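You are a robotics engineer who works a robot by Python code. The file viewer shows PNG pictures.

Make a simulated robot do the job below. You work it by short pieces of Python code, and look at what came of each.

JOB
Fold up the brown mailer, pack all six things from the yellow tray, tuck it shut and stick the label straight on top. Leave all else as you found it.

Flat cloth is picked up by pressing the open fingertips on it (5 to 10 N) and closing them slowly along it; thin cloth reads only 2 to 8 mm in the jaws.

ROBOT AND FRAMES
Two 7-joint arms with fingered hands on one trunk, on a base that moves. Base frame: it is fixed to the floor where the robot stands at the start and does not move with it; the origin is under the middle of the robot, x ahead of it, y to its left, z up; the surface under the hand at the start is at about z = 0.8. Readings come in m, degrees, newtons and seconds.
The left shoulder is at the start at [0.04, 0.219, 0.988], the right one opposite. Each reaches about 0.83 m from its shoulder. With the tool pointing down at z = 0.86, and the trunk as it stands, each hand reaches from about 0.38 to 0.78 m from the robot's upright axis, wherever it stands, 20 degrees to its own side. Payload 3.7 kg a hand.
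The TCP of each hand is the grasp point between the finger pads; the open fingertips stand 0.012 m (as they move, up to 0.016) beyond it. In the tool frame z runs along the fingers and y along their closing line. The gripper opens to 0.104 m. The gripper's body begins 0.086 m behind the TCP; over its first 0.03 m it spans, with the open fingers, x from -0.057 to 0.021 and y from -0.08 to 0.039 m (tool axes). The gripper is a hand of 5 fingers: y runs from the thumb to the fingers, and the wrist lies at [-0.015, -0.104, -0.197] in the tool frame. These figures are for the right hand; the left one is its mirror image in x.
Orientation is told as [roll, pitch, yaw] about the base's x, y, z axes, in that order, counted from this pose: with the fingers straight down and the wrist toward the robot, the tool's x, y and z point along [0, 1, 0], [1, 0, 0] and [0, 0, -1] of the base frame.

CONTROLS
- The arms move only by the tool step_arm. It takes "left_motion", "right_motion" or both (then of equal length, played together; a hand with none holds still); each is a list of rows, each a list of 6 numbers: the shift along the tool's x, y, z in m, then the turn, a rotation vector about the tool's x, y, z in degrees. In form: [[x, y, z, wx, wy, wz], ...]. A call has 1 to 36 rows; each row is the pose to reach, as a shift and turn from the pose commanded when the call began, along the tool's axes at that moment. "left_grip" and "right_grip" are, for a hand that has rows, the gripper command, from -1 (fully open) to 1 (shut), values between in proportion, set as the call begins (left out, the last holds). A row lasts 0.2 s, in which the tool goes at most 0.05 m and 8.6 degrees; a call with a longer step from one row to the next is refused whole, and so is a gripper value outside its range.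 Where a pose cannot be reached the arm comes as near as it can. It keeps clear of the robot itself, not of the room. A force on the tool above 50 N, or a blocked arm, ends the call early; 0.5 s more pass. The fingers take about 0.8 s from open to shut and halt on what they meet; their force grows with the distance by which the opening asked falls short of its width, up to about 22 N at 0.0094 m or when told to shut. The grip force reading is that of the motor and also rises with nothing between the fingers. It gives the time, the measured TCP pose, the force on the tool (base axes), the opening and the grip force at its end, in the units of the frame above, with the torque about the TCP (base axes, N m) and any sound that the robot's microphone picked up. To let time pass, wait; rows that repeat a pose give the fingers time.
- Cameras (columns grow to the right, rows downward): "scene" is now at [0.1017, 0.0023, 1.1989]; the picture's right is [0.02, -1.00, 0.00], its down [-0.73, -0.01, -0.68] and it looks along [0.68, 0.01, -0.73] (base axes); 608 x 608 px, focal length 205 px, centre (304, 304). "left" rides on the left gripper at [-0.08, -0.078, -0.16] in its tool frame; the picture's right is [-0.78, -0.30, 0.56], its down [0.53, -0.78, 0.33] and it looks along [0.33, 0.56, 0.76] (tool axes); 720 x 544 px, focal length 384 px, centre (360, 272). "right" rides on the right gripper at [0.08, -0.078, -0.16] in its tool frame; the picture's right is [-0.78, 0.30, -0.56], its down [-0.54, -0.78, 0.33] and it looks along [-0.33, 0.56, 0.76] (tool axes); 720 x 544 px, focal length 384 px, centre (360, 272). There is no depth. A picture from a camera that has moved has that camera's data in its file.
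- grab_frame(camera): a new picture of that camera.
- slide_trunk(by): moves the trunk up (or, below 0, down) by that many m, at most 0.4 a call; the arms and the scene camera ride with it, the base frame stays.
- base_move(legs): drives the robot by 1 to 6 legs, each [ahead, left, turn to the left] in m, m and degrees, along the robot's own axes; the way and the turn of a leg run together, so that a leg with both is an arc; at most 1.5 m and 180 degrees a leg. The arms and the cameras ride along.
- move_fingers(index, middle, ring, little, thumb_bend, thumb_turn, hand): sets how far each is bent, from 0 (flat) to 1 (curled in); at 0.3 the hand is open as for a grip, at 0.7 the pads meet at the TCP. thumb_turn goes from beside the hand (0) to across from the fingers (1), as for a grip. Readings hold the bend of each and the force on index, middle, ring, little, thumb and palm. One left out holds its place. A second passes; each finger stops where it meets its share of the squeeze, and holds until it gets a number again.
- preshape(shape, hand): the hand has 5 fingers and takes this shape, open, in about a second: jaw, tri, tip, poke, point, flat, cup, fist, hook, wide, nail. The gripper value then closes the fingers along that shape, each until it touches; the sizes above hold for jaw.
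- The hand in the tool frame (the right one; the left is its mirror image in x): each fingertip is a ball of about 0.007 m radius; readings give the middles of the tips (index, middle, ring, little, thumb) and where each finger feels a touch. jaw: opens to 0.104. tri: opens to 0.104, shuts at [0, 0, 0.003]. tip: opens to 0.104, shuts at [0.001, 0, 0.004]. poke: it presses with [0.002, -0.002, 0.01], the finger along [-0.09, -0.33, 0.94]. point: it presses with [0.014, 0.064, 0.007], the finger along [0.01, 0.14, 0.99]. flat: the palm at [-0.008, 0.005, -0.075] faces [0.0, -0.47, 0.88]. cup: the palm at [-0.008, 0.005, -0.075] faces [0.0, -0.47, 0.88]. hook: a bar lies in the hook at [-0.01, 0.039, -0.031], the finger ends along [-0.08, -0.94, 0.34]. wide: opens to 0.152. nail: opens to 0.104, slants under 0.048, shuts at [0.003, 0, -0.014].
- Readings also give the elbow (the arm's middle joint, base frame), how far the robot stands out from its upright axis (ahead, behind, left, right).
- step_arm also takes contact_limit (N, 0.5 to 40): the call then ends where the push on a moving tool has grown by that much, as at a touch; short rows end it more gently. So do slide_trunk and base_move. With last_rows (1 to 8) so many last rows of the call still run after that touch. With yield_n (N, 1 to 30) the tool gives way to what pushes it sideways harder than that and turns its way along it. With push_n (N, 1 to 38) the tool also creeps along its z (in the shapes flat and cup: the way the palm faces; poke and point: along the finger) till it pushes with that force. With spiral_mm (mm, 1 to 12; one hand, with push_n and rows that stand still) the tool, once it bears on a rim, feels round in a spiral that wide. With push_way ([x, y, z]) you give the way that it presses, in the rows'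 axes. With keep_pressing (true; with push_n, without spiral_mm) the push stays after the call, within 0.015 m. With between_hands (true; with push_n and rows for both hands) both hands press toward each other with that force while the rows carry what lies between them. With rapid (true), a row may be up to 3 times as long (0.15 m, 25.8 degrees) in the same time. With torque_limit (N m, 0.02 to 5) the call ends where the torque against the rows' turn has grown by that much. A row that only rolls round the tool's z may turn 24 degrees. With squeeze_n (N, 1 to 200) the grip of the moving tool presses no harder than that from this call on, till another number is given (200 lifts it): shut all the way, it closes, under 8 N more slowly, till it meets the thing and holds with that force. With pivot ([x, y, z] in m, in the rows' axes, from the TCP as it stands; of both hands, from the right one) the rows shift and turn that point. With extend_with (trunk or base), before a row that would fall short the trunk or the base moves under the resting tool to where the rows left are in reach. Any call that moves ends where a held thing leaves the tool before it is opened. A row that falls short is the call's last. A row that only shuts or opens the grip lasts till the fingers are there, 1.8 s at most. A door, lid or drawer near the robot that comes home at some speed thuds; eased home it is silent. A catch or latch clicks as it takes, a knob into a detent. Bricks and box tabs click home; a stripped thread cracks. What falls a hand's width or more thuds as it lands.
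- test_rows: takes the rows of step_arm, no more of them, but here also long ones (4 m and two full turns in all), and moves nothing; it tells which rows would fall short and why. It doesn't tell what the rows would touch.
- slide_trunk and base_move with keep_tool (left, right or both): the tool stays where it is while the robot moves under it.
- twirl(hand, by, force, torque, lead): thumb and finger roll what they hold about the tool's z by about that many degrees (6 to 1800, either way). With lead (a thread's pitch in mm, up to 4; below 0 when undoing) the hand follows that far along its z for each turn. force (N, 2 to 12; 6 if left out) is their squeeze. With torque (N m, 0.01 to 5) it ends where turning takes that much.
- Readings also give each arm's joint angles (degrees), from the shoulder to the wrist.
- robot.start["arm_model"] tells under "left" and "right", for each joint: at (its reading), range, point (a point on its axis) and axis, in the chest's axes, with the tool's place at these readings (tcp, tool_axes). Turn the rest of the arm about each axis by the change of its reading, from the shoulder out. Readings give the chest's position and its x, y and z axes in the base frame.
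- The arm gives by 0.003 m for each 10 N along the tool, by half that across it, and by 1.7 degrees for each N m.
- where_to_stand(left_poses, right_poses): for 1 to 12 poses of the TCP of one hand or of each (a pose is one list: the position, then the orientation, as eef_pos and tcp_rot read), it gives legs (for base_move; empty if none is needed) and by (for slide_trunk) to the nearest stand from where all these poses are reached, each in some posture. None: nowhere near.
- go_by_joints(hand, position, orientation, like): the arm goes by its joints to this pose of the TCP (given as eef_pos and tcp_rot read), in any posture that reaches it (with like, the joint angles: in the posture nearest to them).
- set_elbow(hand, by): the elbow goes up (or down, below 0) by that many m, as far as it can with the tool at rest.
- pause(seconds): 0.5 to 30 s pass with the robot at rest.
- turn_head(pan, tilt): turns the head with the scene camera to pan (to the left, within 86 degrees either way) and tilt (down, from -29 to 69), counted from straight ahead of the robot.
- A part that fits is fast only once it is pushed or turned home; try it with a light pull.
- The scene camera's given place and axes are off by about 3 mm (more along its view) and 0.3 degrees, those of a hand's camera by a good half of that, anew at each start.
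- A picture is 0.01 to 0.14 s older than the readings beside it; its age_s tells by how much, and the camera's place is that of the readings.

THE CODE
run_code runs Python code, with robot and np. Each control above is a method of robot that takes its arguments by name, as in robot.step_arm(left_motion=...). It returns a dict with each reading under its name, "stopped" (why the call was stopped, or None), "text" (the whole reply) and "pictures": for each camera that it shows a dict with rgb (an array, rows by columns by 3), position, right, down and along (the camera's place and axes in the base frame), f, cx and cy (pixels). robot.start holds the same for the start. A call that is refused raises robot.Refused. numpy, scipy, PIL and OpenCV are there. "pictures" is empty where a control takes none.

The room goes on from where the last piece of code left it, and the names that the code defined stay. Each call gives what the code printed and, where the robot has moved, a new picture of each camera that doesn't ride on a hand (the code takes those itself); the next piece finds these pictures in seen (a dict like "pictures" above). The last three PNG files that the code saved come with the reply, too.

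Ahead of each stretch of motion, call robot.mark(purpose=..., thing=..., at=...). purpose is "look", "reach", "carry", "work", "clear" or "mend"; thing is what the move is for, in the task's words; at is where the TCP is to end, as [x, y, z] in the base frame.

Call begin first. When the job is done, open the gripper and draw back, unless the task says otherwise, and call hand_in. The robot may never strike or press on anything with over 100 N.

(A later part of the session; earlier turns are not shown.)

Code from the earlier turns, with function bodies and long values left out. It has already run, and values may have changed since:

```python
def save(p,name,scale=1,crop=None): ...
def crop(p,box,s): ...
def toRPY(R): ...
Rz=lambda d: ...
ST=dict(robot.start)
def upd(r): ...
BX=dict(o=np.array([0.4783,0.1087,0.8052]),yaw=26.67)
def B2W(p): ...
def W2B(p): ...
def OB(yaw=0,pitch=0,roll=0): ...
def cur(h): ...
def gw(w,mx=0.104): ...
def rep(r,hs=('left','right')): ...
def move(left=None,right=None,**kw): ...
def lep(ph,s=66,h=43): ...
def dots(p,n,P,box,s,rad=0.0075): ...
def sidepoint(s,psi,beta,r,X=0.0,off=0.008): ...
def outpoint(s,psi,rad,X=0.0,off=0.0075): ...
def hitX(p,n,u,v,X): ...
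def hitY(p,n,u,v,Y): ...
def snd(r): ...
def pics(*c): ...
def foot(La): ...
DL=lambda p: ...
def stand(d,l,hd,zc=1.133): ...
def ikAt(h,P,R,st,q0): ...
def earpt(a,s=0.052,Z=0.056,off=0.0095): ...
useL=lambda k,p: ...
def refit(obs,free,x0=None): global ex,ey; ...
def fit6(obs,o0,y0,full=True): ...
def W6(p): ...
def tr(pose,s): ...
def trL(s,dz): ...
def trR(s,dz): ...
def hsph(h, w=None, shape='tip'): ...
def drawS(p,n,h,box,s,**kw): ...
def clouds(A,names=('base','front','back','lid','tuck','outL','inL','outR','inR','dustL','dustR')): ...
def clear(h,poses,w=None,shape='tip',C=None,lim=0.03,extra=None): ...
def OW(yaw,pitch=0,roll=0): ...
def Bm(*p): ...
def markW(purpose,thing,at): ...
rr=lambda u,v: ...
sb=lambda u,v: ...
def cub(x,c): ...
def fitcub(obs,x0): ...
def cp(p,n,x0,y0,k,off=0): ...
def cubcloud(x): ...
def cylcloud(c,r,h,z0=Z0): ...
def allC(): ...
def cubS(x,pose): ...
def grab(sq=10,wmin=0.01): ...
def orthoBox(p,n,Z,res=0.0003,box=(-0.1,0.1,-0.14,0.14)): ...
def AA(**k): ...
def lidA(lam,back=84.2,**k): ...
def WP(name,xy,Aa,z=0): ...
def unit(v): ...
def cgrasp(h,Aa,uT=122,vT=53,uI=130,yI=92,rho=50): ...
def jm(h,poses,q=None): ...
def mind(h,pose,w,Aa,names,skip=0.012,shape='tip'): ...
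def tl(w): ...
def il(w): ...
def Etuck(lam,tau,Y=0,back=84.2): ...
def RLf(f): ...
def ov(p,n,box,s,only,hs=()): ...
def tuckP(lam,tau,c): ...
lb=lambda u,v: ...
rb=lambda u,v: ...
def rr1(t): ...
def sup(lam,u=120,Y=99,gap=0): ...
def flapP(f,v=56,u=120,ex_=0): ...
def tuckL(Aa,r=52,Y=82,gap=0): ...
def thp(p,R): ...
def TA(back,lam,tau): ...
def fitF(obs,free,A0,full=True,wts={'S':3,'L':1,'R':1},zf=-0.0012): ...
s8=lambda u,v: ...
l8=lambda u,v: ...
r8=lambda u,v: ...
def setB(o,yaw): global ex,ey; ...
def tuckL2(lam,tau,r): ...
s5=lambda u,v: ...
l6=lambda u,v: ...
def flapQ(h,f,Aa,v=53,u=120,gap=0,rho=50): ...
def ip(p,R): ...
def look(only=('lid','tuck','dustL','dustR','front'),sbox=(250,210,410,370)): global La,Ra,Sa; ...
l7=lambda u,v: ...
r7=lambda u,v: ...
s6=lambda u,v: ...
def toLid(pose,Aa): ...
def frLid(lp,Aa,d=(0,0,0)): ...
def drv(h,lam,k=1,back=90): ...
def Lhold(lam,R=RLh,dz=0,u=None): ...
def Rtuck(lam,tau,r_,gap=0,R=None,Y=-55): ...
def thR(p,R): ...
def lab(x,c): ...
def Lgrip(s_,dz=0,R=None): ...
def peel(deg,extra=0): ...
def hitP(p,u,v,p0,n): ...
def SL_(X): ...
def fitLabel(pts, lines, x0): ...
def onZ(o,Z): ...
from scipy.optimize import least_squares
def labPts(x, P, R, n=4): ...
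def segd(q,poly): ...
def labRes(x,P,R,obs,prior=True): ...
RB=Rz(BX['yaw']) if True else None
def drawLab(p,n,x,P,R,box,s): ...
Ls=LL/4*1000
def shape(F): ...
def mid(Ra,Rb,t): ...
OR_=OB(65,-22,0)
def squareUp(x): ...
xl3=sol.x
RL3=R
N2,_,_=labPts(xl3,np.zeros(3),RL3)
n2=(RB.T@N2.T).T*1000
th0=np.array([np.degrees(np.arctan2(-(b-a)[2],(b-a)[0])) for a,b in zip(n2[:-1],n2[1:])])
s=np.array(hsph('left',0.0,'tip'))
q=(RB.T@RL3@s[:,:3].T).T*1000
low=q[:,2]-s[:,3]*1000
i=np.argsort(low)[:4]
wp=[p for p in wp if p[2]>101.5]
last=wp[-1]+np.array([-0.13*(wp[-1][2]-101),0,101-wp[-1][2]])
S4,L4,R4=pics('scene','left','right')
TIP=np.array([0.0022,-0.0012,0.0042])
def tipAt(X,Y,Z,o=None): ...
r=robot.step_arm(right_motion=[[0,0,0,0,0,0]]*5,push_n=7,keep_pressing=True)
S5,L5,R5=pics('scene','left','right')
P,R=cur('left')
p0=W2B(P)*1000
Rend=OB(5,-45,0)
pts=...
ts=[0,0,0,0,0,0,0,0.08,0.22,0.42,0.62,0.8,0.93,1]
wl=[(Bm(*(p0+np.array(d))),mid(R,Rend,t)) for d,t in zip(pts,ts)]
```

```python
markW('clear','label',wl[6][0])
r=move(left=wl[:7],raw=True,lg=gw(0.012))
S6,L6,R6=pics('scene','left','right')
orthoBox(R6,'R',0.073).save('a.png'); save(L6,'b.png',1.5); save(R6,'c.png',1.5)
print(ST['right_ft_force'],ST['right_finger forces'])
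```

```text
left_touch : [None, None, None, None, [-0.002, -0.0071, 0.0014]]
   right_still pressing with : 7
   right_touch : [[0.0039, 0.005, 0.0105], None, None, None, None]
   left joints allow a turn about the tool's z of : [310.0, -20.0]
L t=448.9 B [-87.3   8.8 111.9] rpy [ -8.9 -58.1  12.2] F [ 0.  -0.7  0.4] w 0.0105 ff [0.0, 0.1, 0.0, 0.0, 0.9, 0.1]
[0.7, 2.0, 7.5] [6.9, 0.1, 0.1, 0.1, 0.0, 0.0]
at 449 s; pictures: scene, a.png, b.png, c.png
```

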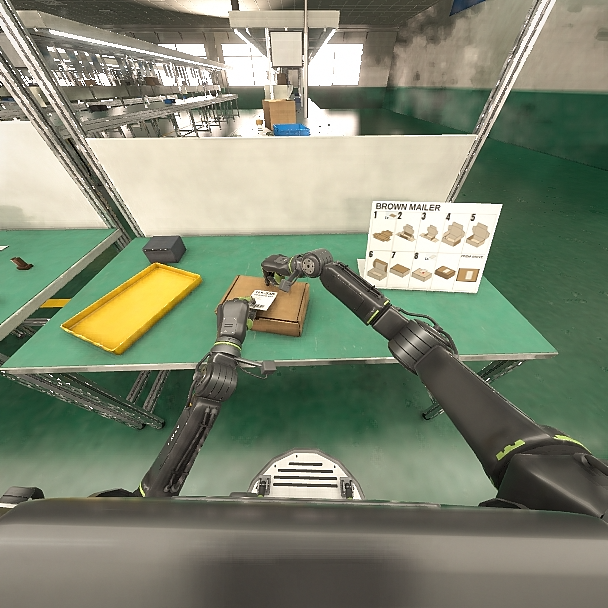

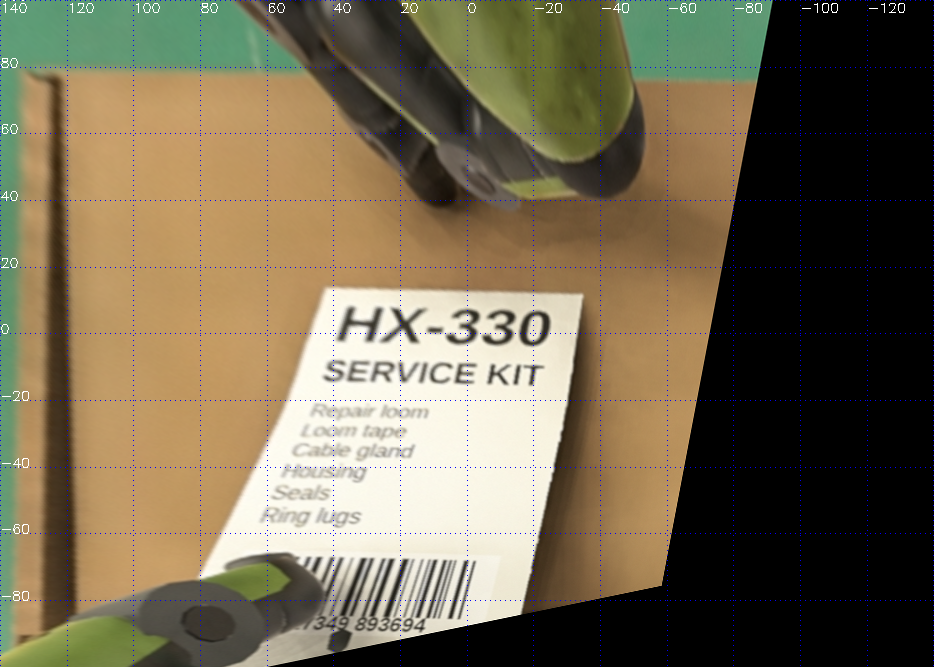

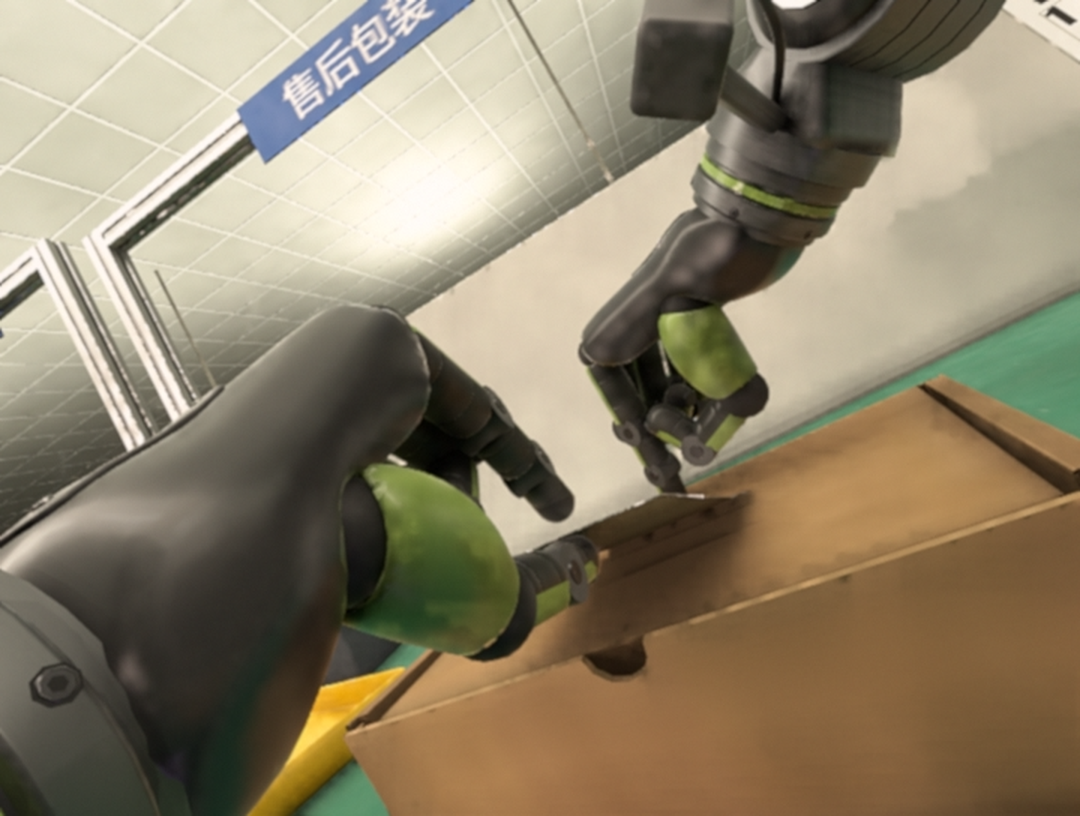

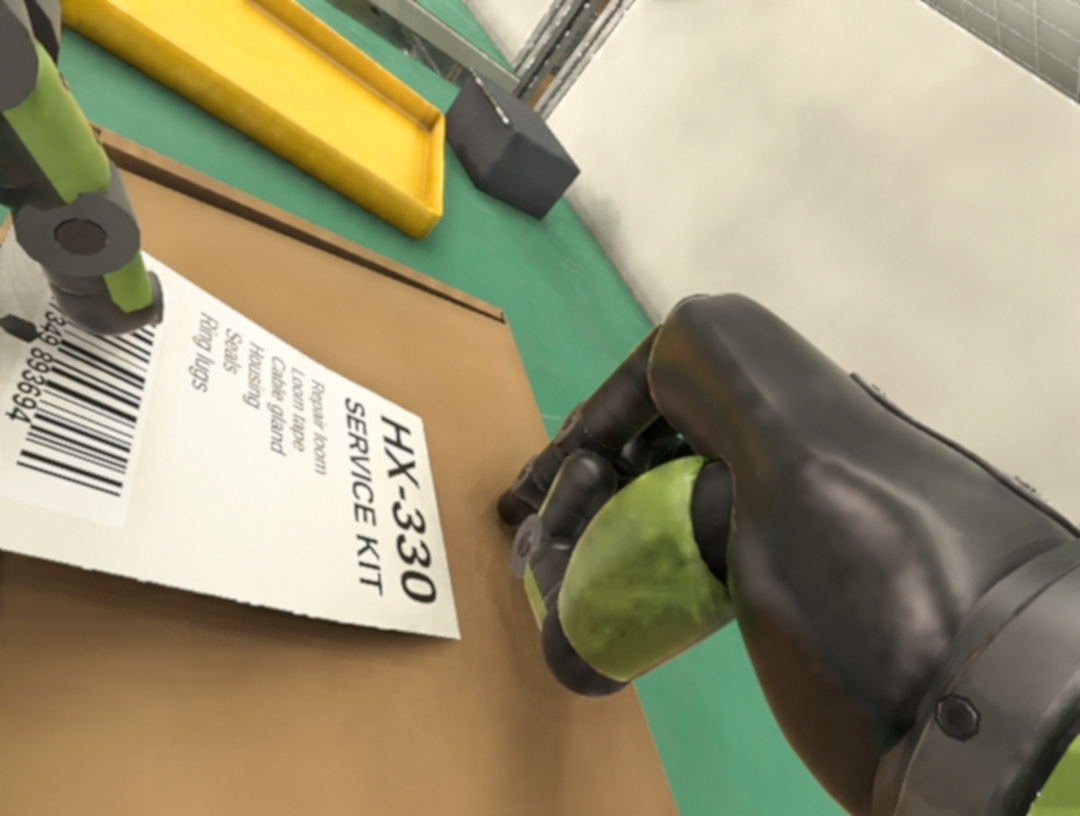

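```python
print(r['text'])
crop(L6,(320,300,520,420),6).save('a.png')
crop(R6,(0,130,160,390),4).save('b.png')
crop(S6,(205,265,325,345),9).save('c.png')
```

```text
time_s: 448.9
left_eef_pos: [0.3273, 0.1565, 0.9149]
left_tcp_rot: [-8.9, -58.1, 18.2]
left_ft_force: [0.1, -0.7, 0.4]
left_ft_torque: [0.03, -0.01, -0.01]
left_width: 0.0105
left_gripper_force: 0.1
left_shape: tip
left_bend: [0.7, 1.0, 1.0, 1.0, 0.65, 1.0]
left_finger forces: [0.0, 0.1, 0.0, 0.0, 0.9, 0.1]
left_fingertips: [[-0.0007, 0.0081, 0.0027], [0.0077, -0.002, -0.0586], [0.0252, -0.0031, -0.0659], [0.037, -0.0058, -0.0716], [-0.0009, -0.0128, 0.0013]]
left_touch: [-, -, -, -, [-0.002, -0.0071, 0.0014]]
left_joint angles: [-7.7, 15.2, -18.2, 127.6, -40.1, -29.6, 51.5]
left_elbow: [-0.1612, 0.1828, 0.8245]
right_eef_pos: [0.4559, 0.1648, 0.884]
right_tcp_rot: [0.2, -22.8, 70.8]
right_ft_force: [0.7, 2.0, 7.5]
right_still pressing with: 7
right_ft_torque: [0.07, -0.02, 0.0]
right_width: 0.0
right_gripper_force: 0.2
right_shape: poke
right_bend: [0.7, 0.93, 0.95, 0.96, 1.0, 1.0]
right_finger forces: [6.9, 0.1, 0.1, 0.1, 0.0, 0.0]
right_fingertips: [[0.0024, 0.0017, 0.003], [-0.0092, -0.0029, -0.0472], [-0.0258, -0.0072, -0.0552], [-0.0383, -0.0078, -0.0612], [0.0056, -0.003, -0.0412]]
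right_touch: [[0.0039, 0.005, 0.0105], -, -, -, -]
right_joint angles: [59.8, 3.2, -54.5, 63.0, 62.1, -43.1, -16.6]
right_elbow: [0.2504, -0.2488, 0.9823]
left joints allow a turn about the tool's z of: [310.0, -20.0]
trunk travel left (down, up): [-0.368, 0.103]
robot x, y, heading: [-0.1102, -0.1111, 13.8]
stands out: [0.666, 0.364, 0.362, 0.298]
chest position: [-0.1103, -0.1073, 1.1309]
chest axes: [[0.9708, 0.24, -0.0008], [-0.24, 0.9708, -0.0009], [0.0006, 0.0011, 1.0]]
head pan, tilt: [0.9, 46.8]
at 449 s; pictures: a.png, b.png, c.png
```

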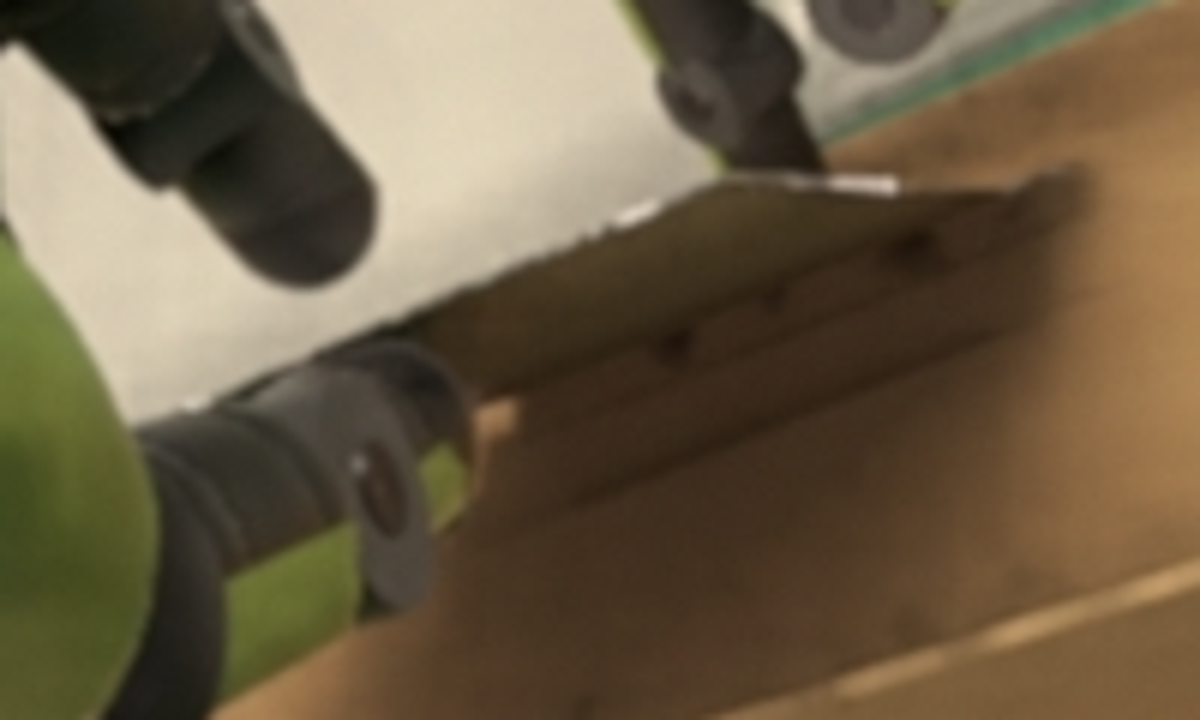

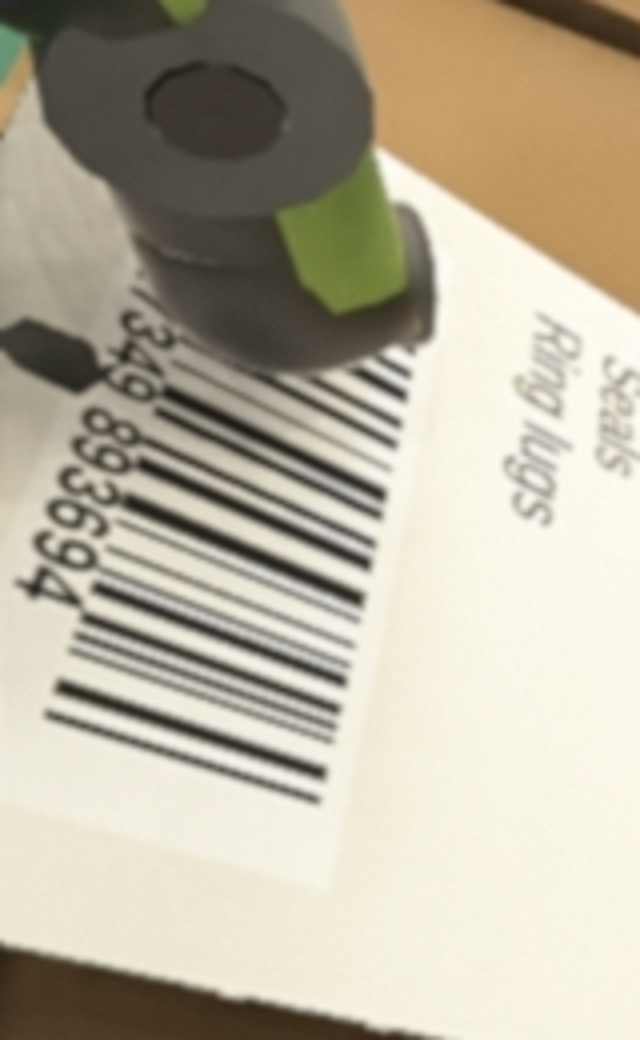

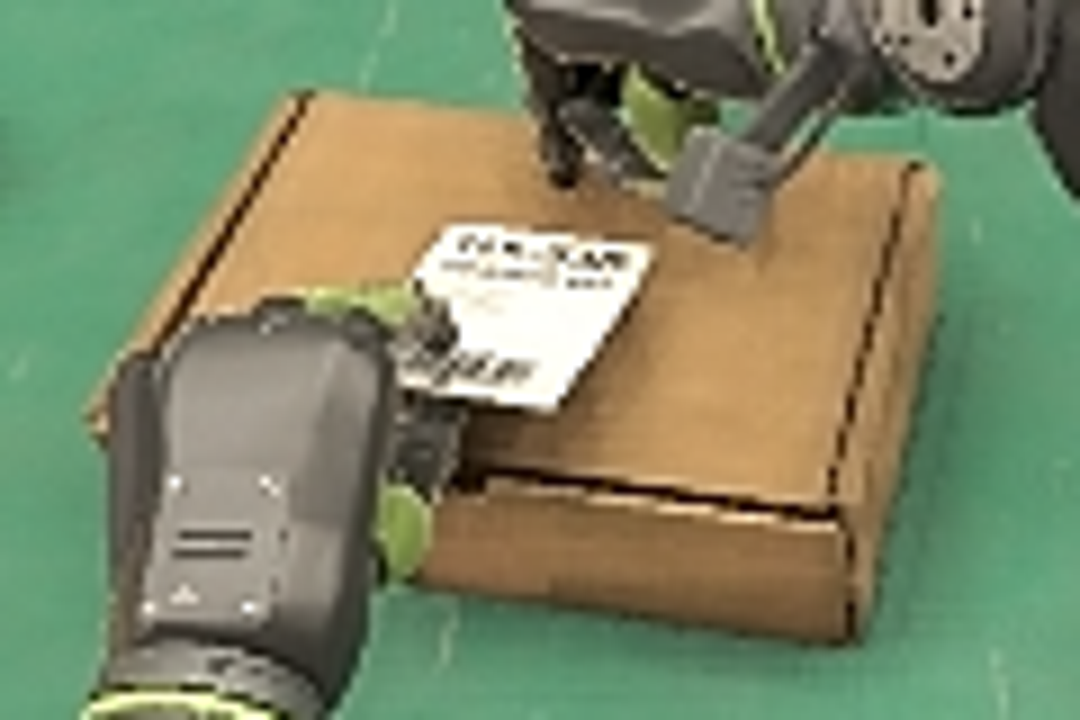

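```python
labPts.__defaults__=(3,)
fr=cp(R6,'R',0,0,1.5); fl=cp(L6,'L',320,300,6); fs=cp(S6,'S',205,265,9); frb=cp(R6,'R',0,130,4)
obs=[('FL',fr(421,415),1),('FR',fr(459,638),1),('l',fr(330,370),1),('l',fr(200,290),1),('l',fr(150,255),1),('r',fr(300,613),1),('r',fr(150,583),1),('r',fr(10,549),1),
 ('n',frb(5,132),0.7),('NR',fl(725,178),1),('n',fl(600,232),1),('n',fl(185,405),1),('r',fl(897,186),1),('FR',fl(1075,168),0.5),('FL',fs(447,225),0.7),('FR',fs(655,243),0.7),('NR',fs(555,410),0.7)]
P,R=cur('left')
def labRes2(x,P,R,obs): return labRes(x,P,R,obs,prior=False)
sol=least_squares(labRes2,np.r_[xl3[:6],0,0],args=(P,R,obs)); xl6=sol.x
print(np.round(xl6[:3]*1000,1),np.round(np.degrees(xl6[3:]),1)); print(np.round(sol.fun,1))
N,l,Q=labPts(xl6,P,R)
print('nodes',np.round([W2B(q)*1000 for q in N],1)); print('left vec in B',np.round(RB.T@l,3)); print(np.round(RB.T@Q,3))
for nm,v in [('touch',[-0.002,-0.0071,0.0014]),('thumb c',[-0.0009,-0.0128,0.0013]),('index c',[-0.0007,0.0081,0.0027])]:
    print(nm,np.round(Q.T@(P+R@np.array(v)-N[0])*1000,1))
o=frb(52,355); b=hitP(o[0],o[1],o[2],N[0],Q[:,2]); print('blob',np.round(Q.T@(b-N[0])*1000,1))
for nm,o,Z in [('S lid FL',fs(312,92),75),('S lid FR',fs(910,163),75),('S lid NR',fs(828,510),72),('S bot NR',fs(858,643),-1),('R lid FL',fr(500,322),75),('R far',fr(680,812),75)]:
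    print(nm,np.round(onZ(o,Z),1))
drawLab(R6,'R',xl6,P,R,(0,100,400,500),2.5).save('a.png'); drawLab(L6,'L',xl6,P,R,(320,300,520,420),6).save('b.png')
```

```text
[-1.6 -7.8 -6.8] [ -4.1 -16.7  -0.8  -3.5  -5.8]
[ 0.5  1.1 -0.2 -0.6 -0.1  0.4  0.1  0.1  0.6  0.1 -0.7  1.4 -0.9  0.3
 -0.5 -1.6  1.5 -1.   0.7 -0.3  0.2  0.4 -0.2 -0.1]
nodes [[-97.    6.2 109. ]
 [-61.7   5.3  94.8]
 [-25.5   4.4  82.7]
 [ 11.6   3.4  74.4]]
left vec in B [0.028 1.    0.008]
[[ 0.927  0.028  0.373]
 [-0.023  1.    -0.018]
 [-0.374  0.008  0.928]]
touch [ 8.2  0.1 -0.7]
thumb c [ 7.2  0.4 -6.4]
index c [11.9  3.5 13.8]
blob [ 6.9 -0.2 -0. ]
S lid FL [ 75.2 120.6  75. ]
S lid FR [  69.5 -117.8   75. ]
S lid NR [ -95.8 -116.6   72. ]
S bot NR [ -95.5 -125.    -1. ]
R lid FL [ 70.9 118.4  75. ]
R far [ 73.8 -86.2  75. ]
at 449 s; pictures: a.png, b.png
```

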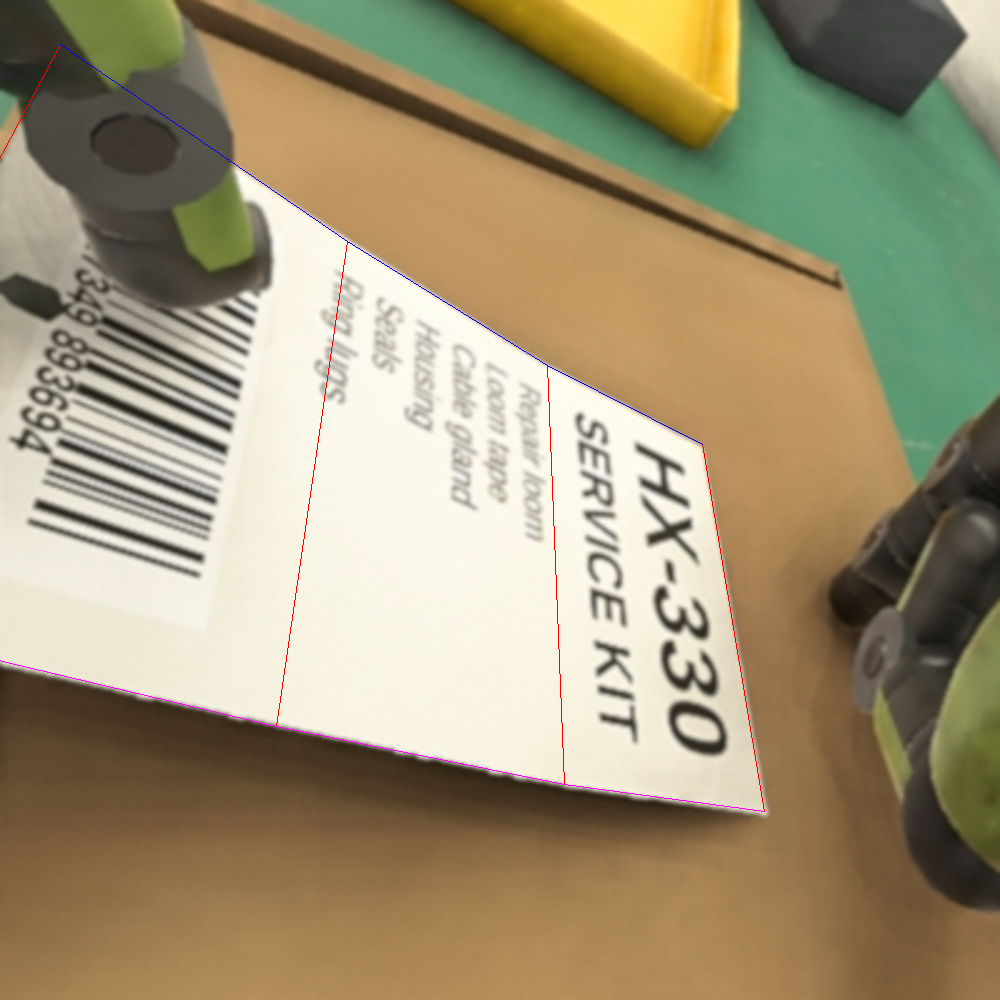

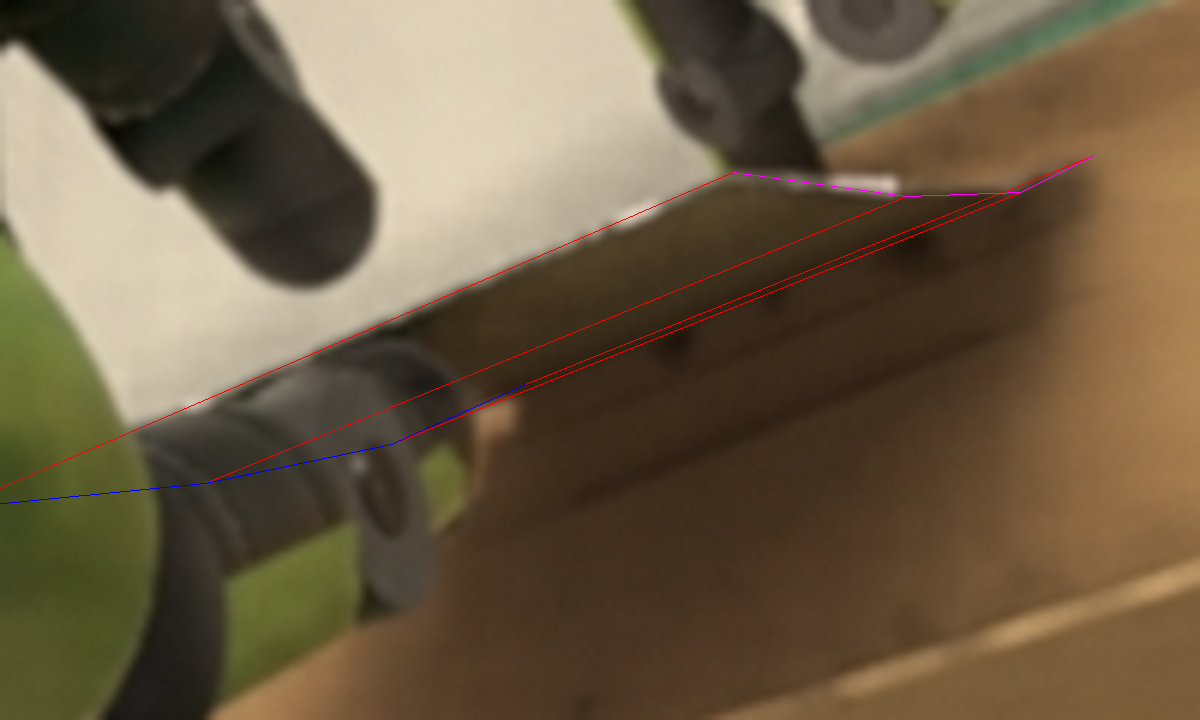

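```python
markW('mend','label',Bm(-52,6,163))
r=robot.step_arm(left_motion=[[0,0,0,0,0,0]],left_grip=1,squeeze_n=6); upd(r); rep(r)
print(ST['left_fingertips'])
S7,L7,R7=pics('scene','left','right')
save(L7,'b.png',1.5); save(R7,'c.png',1.5)
```

```text
left_mean force : [-0.03, 0.03, -0.08]
   left_touch : [[-0.0006, -0.0042, 0.0023], None, None, None, [-0.0013, -0.0041, 0.0033]]
   right_mean force : [0.55, 1.24, 7.7]
   right_still pressing with : 7
   right_touch : [[0.0048, 0.0052, 0.011], None, None, None, None]
   left joints allow a turn about the tool's z of : [310.0, -20.0]
L t=450.0 B [-87.3   8.8 111.9] rpy [ -8.9 -58.1  12.2] F [-0.9  0.1 -0.3] w 0.0025 ff [3.0, 0.0, 0.1, 0.1, 2.5, 0.0]
R t=450.0 B [41.5  4.  81.9] rpy [  0.1 -22.9  64.8] F [2.2 2.5 8.8] w 0.0 ff [8.1, 0.0, 0.1, 0.1, 0.1, 0.0]
[[-0.0026, 0.0025, 0.0021], [0.0078, -0.0042, -0.0528], [0.0258, -0.0071, -0.0603], [0.0357, -0.0077, -0.0665], [0.0005, -0.0106, 0.0014]]
at 450 s; pictures: scene, b.png, c.png
```

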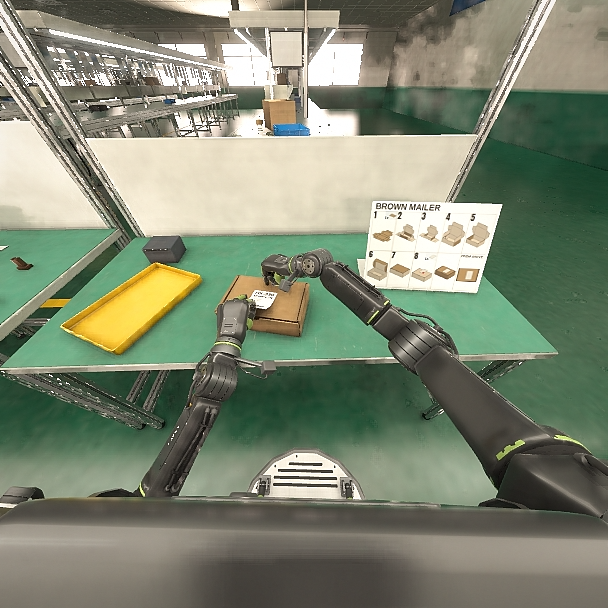

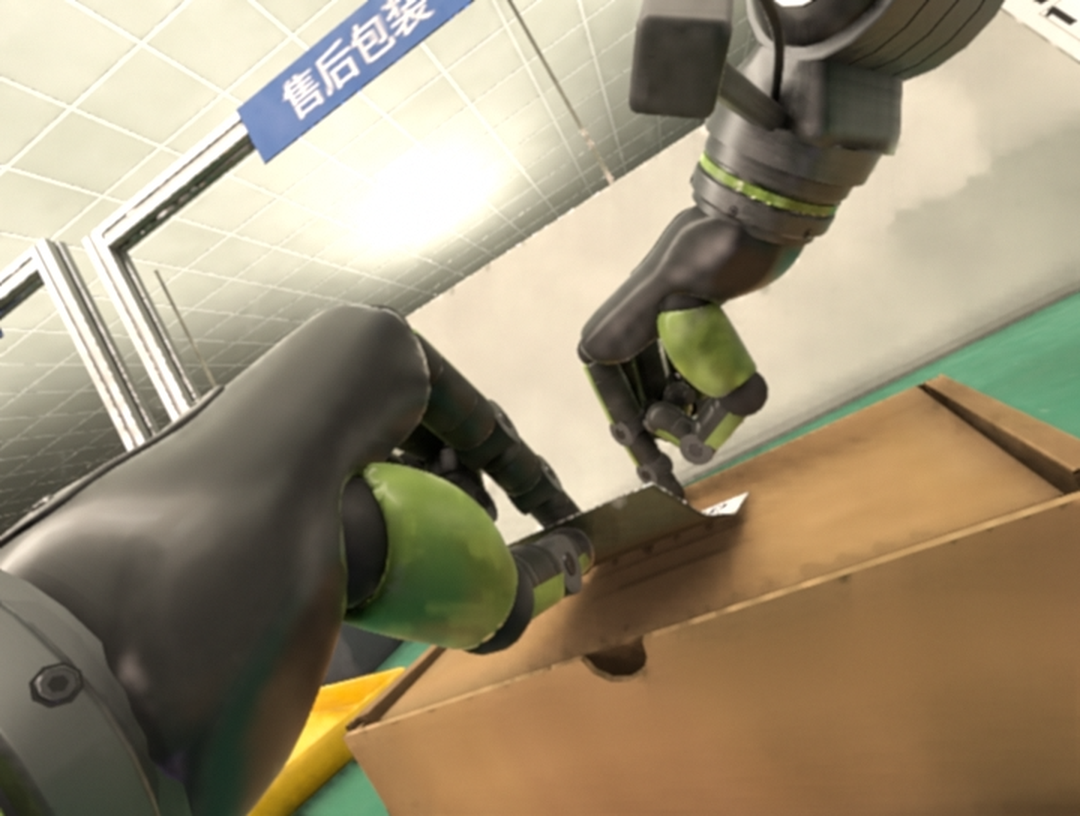

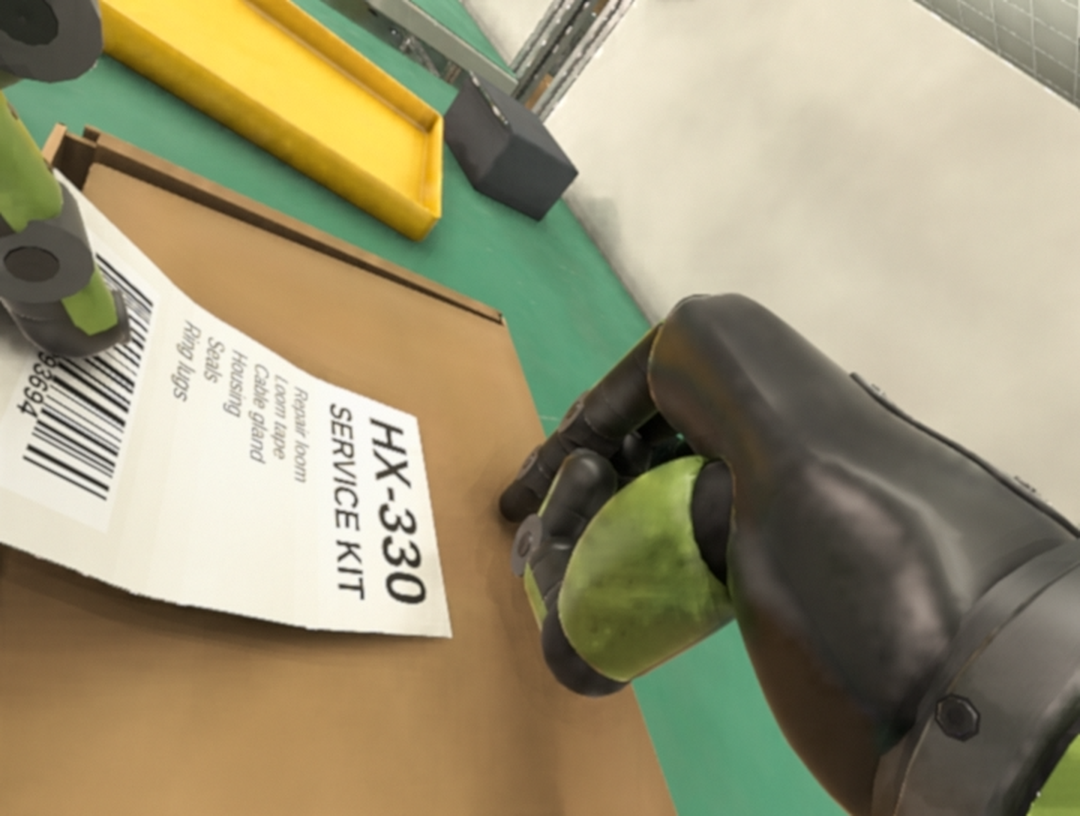

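```python
setB(B2W(np.array([-0.010,0.002,0])),BX['yaw']-1.0); RB=Rz(BX['yaw'])
P,R=cur('left'); p0=W2B(P)*1000; print(p0, W2B(cur('right')[0])*1000)
OR_=OB(65,-22,0)
wl=[(Bm(-71,5,135),R),(Bm(-54,4,160),R),(Bm(-32,3,170),R),(Bm(-12,2.5,168),R)]
wr=[(Bm(51,-2,100),OR_),(Bm(46,-40,122),OR_),(Bm(40,-85,128),OR_)]
markW('mend','label',wl[-1][0])
r=move(left=wl,right=wr,v=0.016)
S8,L8,R8=pics('scene','left','right')
crop(L8,(320,290,560,450),5).save('a.png'); save(L8,'b.png',1.5); save(R8,'c.png',1.5)
```

```text
[-77.38520197   5.48768605 111.9       ] [51.47689765  2.94224293 81.9       ]
   left_touch : [[-0.0007, -0.0044, 0.003], None, None, None, [-0.0013, -0.0043, 0.0033]]
   left joints allow a turn about the tool's z of : [110.0, -30.0]
   right joints allow a turn about the tool's z of : [130.0, -70.0]
L t=452.8 B [-12.2   2.8 168.2] rpy [ -8.8 -58.   13.2] F [ 0.3 -0.3 -0.1] w 0.0021 ff [4.0, 0.0, 0.0, 0.1, 3.1, 0.0]
R t=452.8 B [ 41.3 -87.1 124.2] rpy [ -0.3 -21.5  65.5] F [-0.5  1.   0.2] w 0.0 ff [0.0, 0.0, 0.0, 0.1, 0.0, 0.0]
at 453 s; pictures: scene, a.png, b.png, c.png
```

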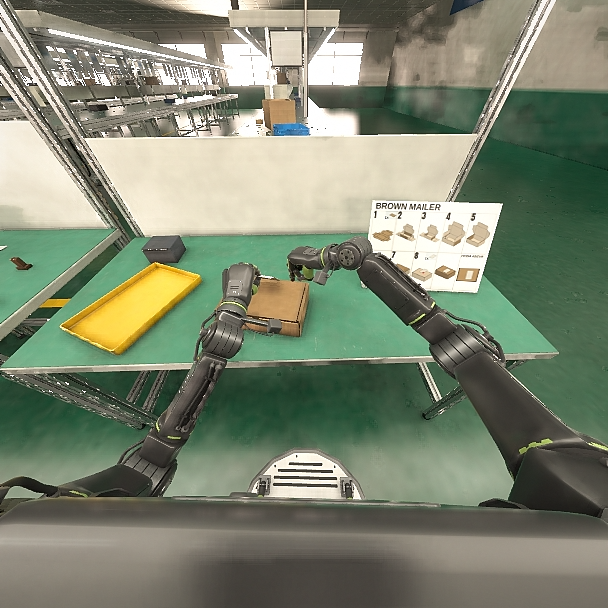

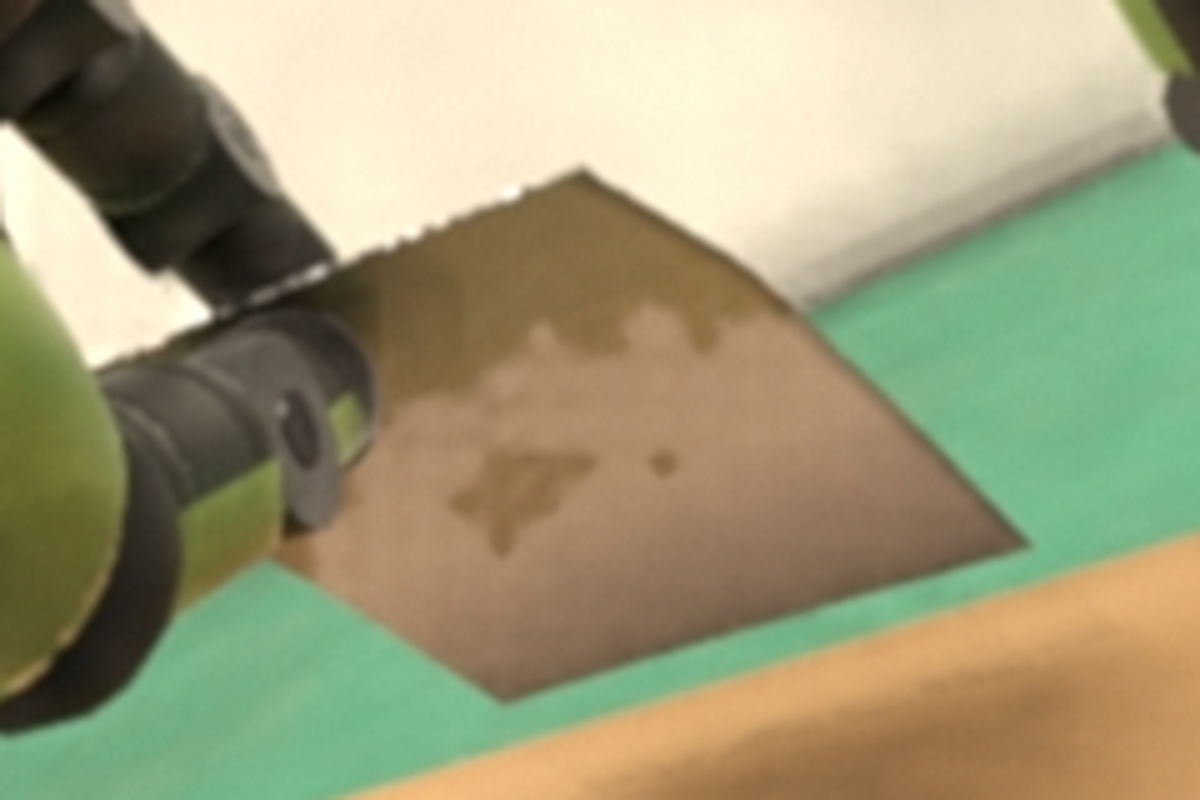

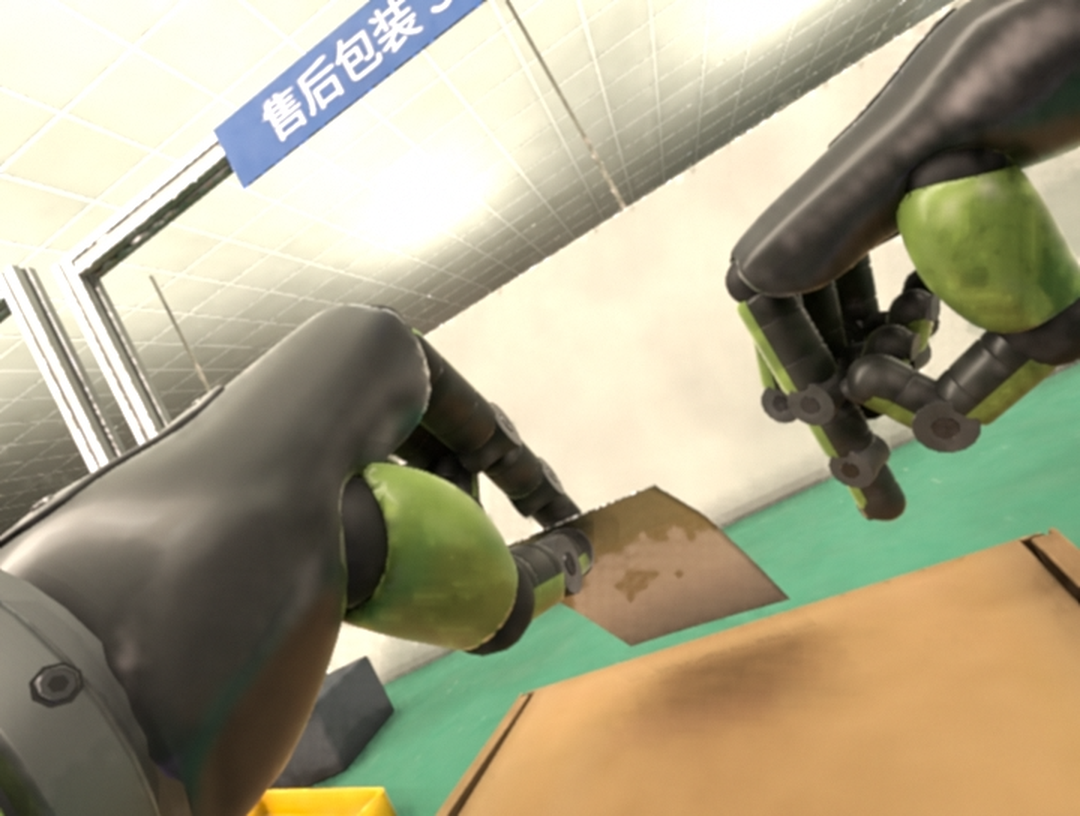

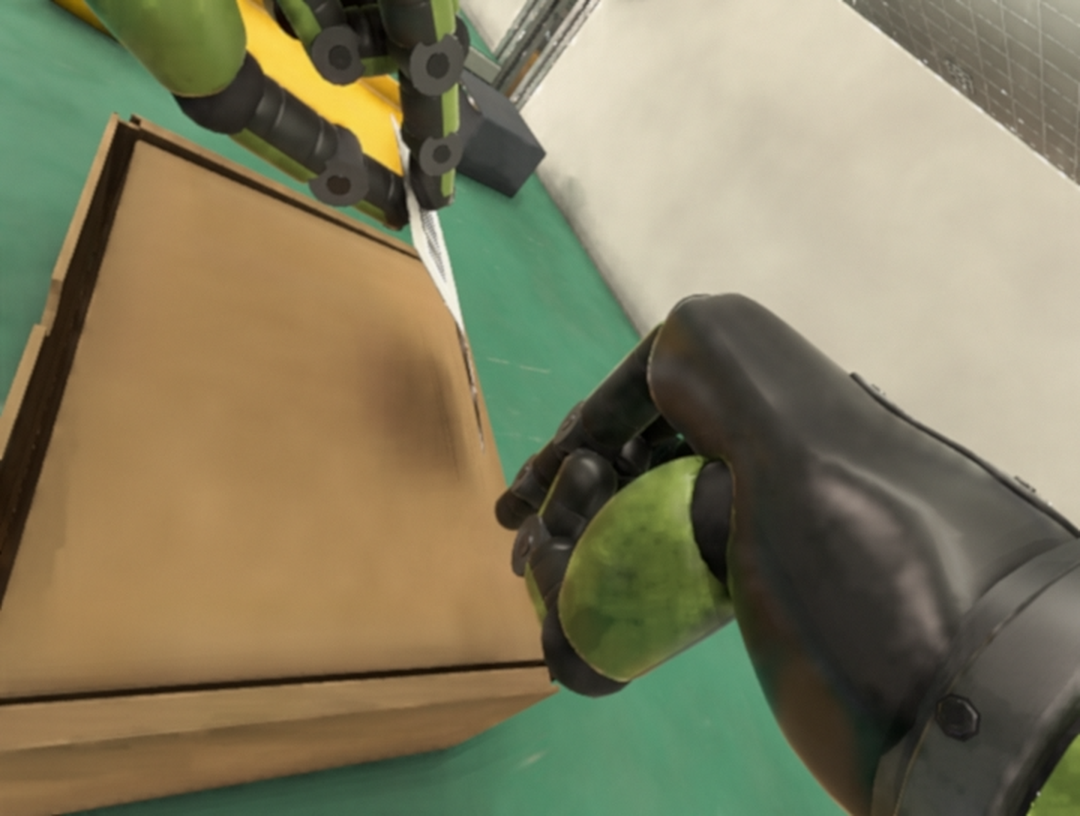

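```python
crop(R8,(240,70,350,310),5).save('b.png')
orthoBox(R8,'R',0.074).save('a.png'); orthoBox(L8,'L',0.074).save('c.png')
```

```text
at 453 s; pictures: b.png, a.png, c.png
```

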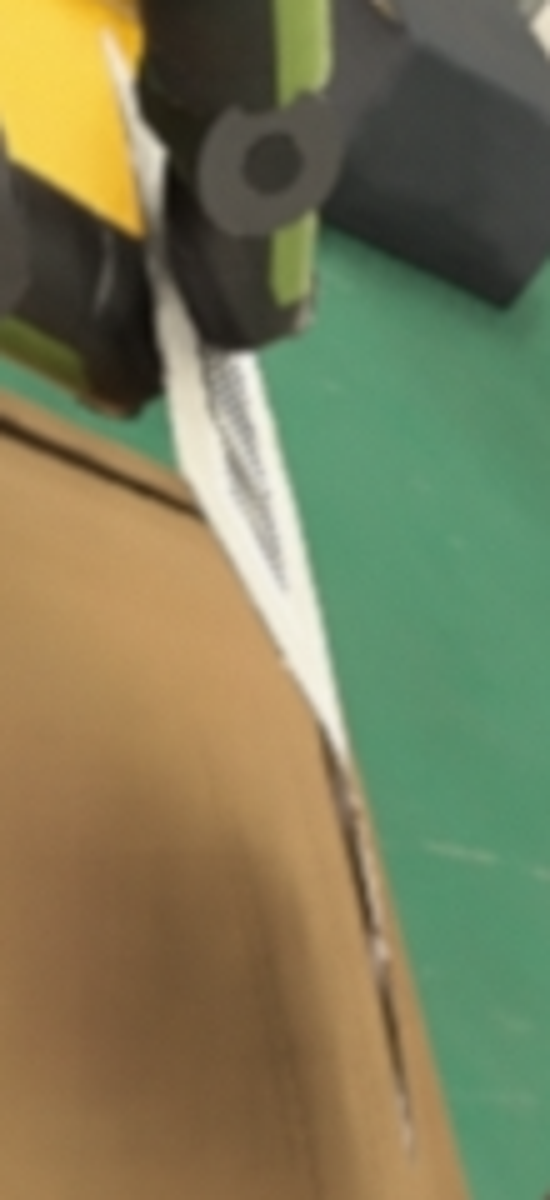

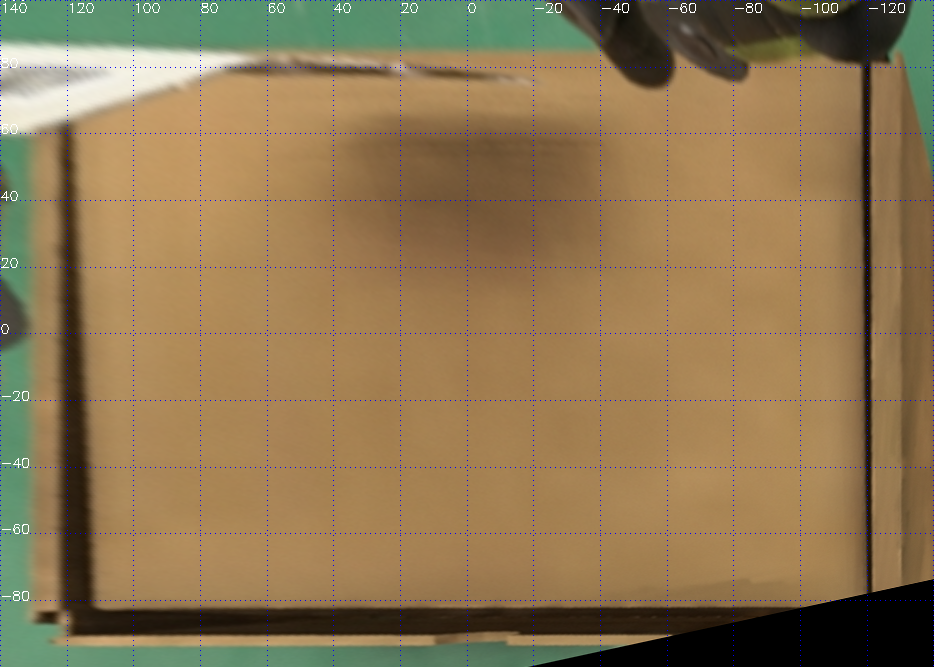

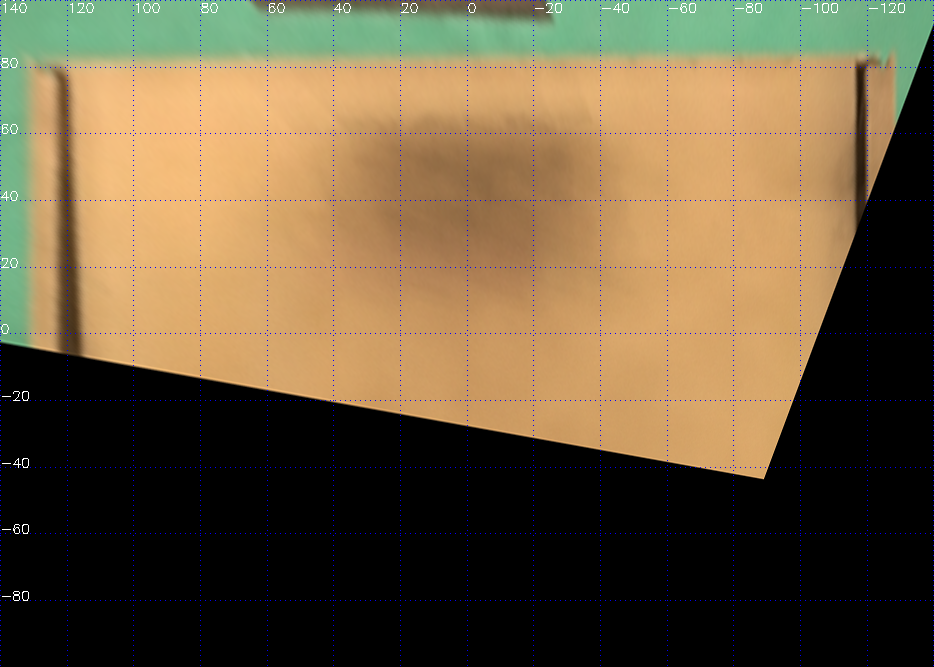

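```python
fl=cp(L8,'L',320,290,5); fr=cp(R8,'R',240,70,5)
obs=[('NR',fl(583,167),1),('FR',fl(1031,545),1),('FL',fl(505,703),1),('n',fl(100,370),1),('n',fl(335,265),1),
 ('r',fl(660,213),1),('r',fl(735,262),1),('r',fl(810,318),1),('r',fl(920,428),1),('l',fl(272,560),1),('l',fl(400,637),1),
 ('FR',fr(412,1160),0.8),('NR',fr(180,468),0.8),('NL',fr(105,30),0.6),('r',fr(283,660),0.8),('r',fr(352,790),0.6),('r',fr(388,960),0.6)]
P,R=cur('left')
def labRes3(x,P,R,obs):
    N,l,Q=labPts(x,P,R); pin=P+R@np.array([-0.001,-0.0043,0.003])
    return np.r_[labRes(x,P,R,obs,prior=False),(pin-N[0])@Q[:,2]*300]
sol=least_squares(labRes3,np.r_[xl3[:6],0.15,0.1],args=(P,R,obs)); xl8=sol.x
print(np.round(xl8[:3]*1000,1),np.round(np.degrees(xl8[3:]),1)); print(np.round(sol.fun,1))
N,l,Q=labPts(xl8,P,R)
print('nodes',np.round([W2B(q)*1000 for q in N],1)); print('left vec in B',np.round(RB.T@l,3))
print('pinch',np.round(Q.T@(P+R@np.array([-0.001,-0.0043,0.003])-N[0])*1000,1))
RL4,n2=squareUp(xl8); print(np.round(n2,1),np.round(toRPY(RB.T@RL4),1))
drawLab(L8,'L',xl8,P,R,(320,290,560,450),5).save('a.png')
drawLab(R8,'R',xl8,P,R,(240,70,350,310),5).save('b.png')
```

```text
[ 1.2 -4.  -6.4] [-3.8 -2.8 -0.7 10.6  3.5]
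[ 0.2 -0.5  0.3  0.1 -0.1 -0.2 -0.4 -1.1  0.1  0.3 -0.9 -0.1  0.5  0.6
 -0.3 -0.5  0.9 -0.4 -0.6 -0.6  0.6 -0.8 -0.5  0.2]
nodes [[-19.8   3.3 168.1]
 [ 11.1   3.6 145.8]
 [ 37.3   4.  118.1]
 [ 61.8   4.4  88.9]]
left vec in B [0.003 1.    0.018]
pinch [ 9.4 -1.9  0.7]
[[ -7.6   0.4  -0.1]
 [ 23.3   0.4 -22.4]
 [ 49.5   0.4 -50.1]
 [ 74.    0.4 -79.3]] [-10.7 -57.8  15. ]
at 453 s; pictures: a.png, b.png
```

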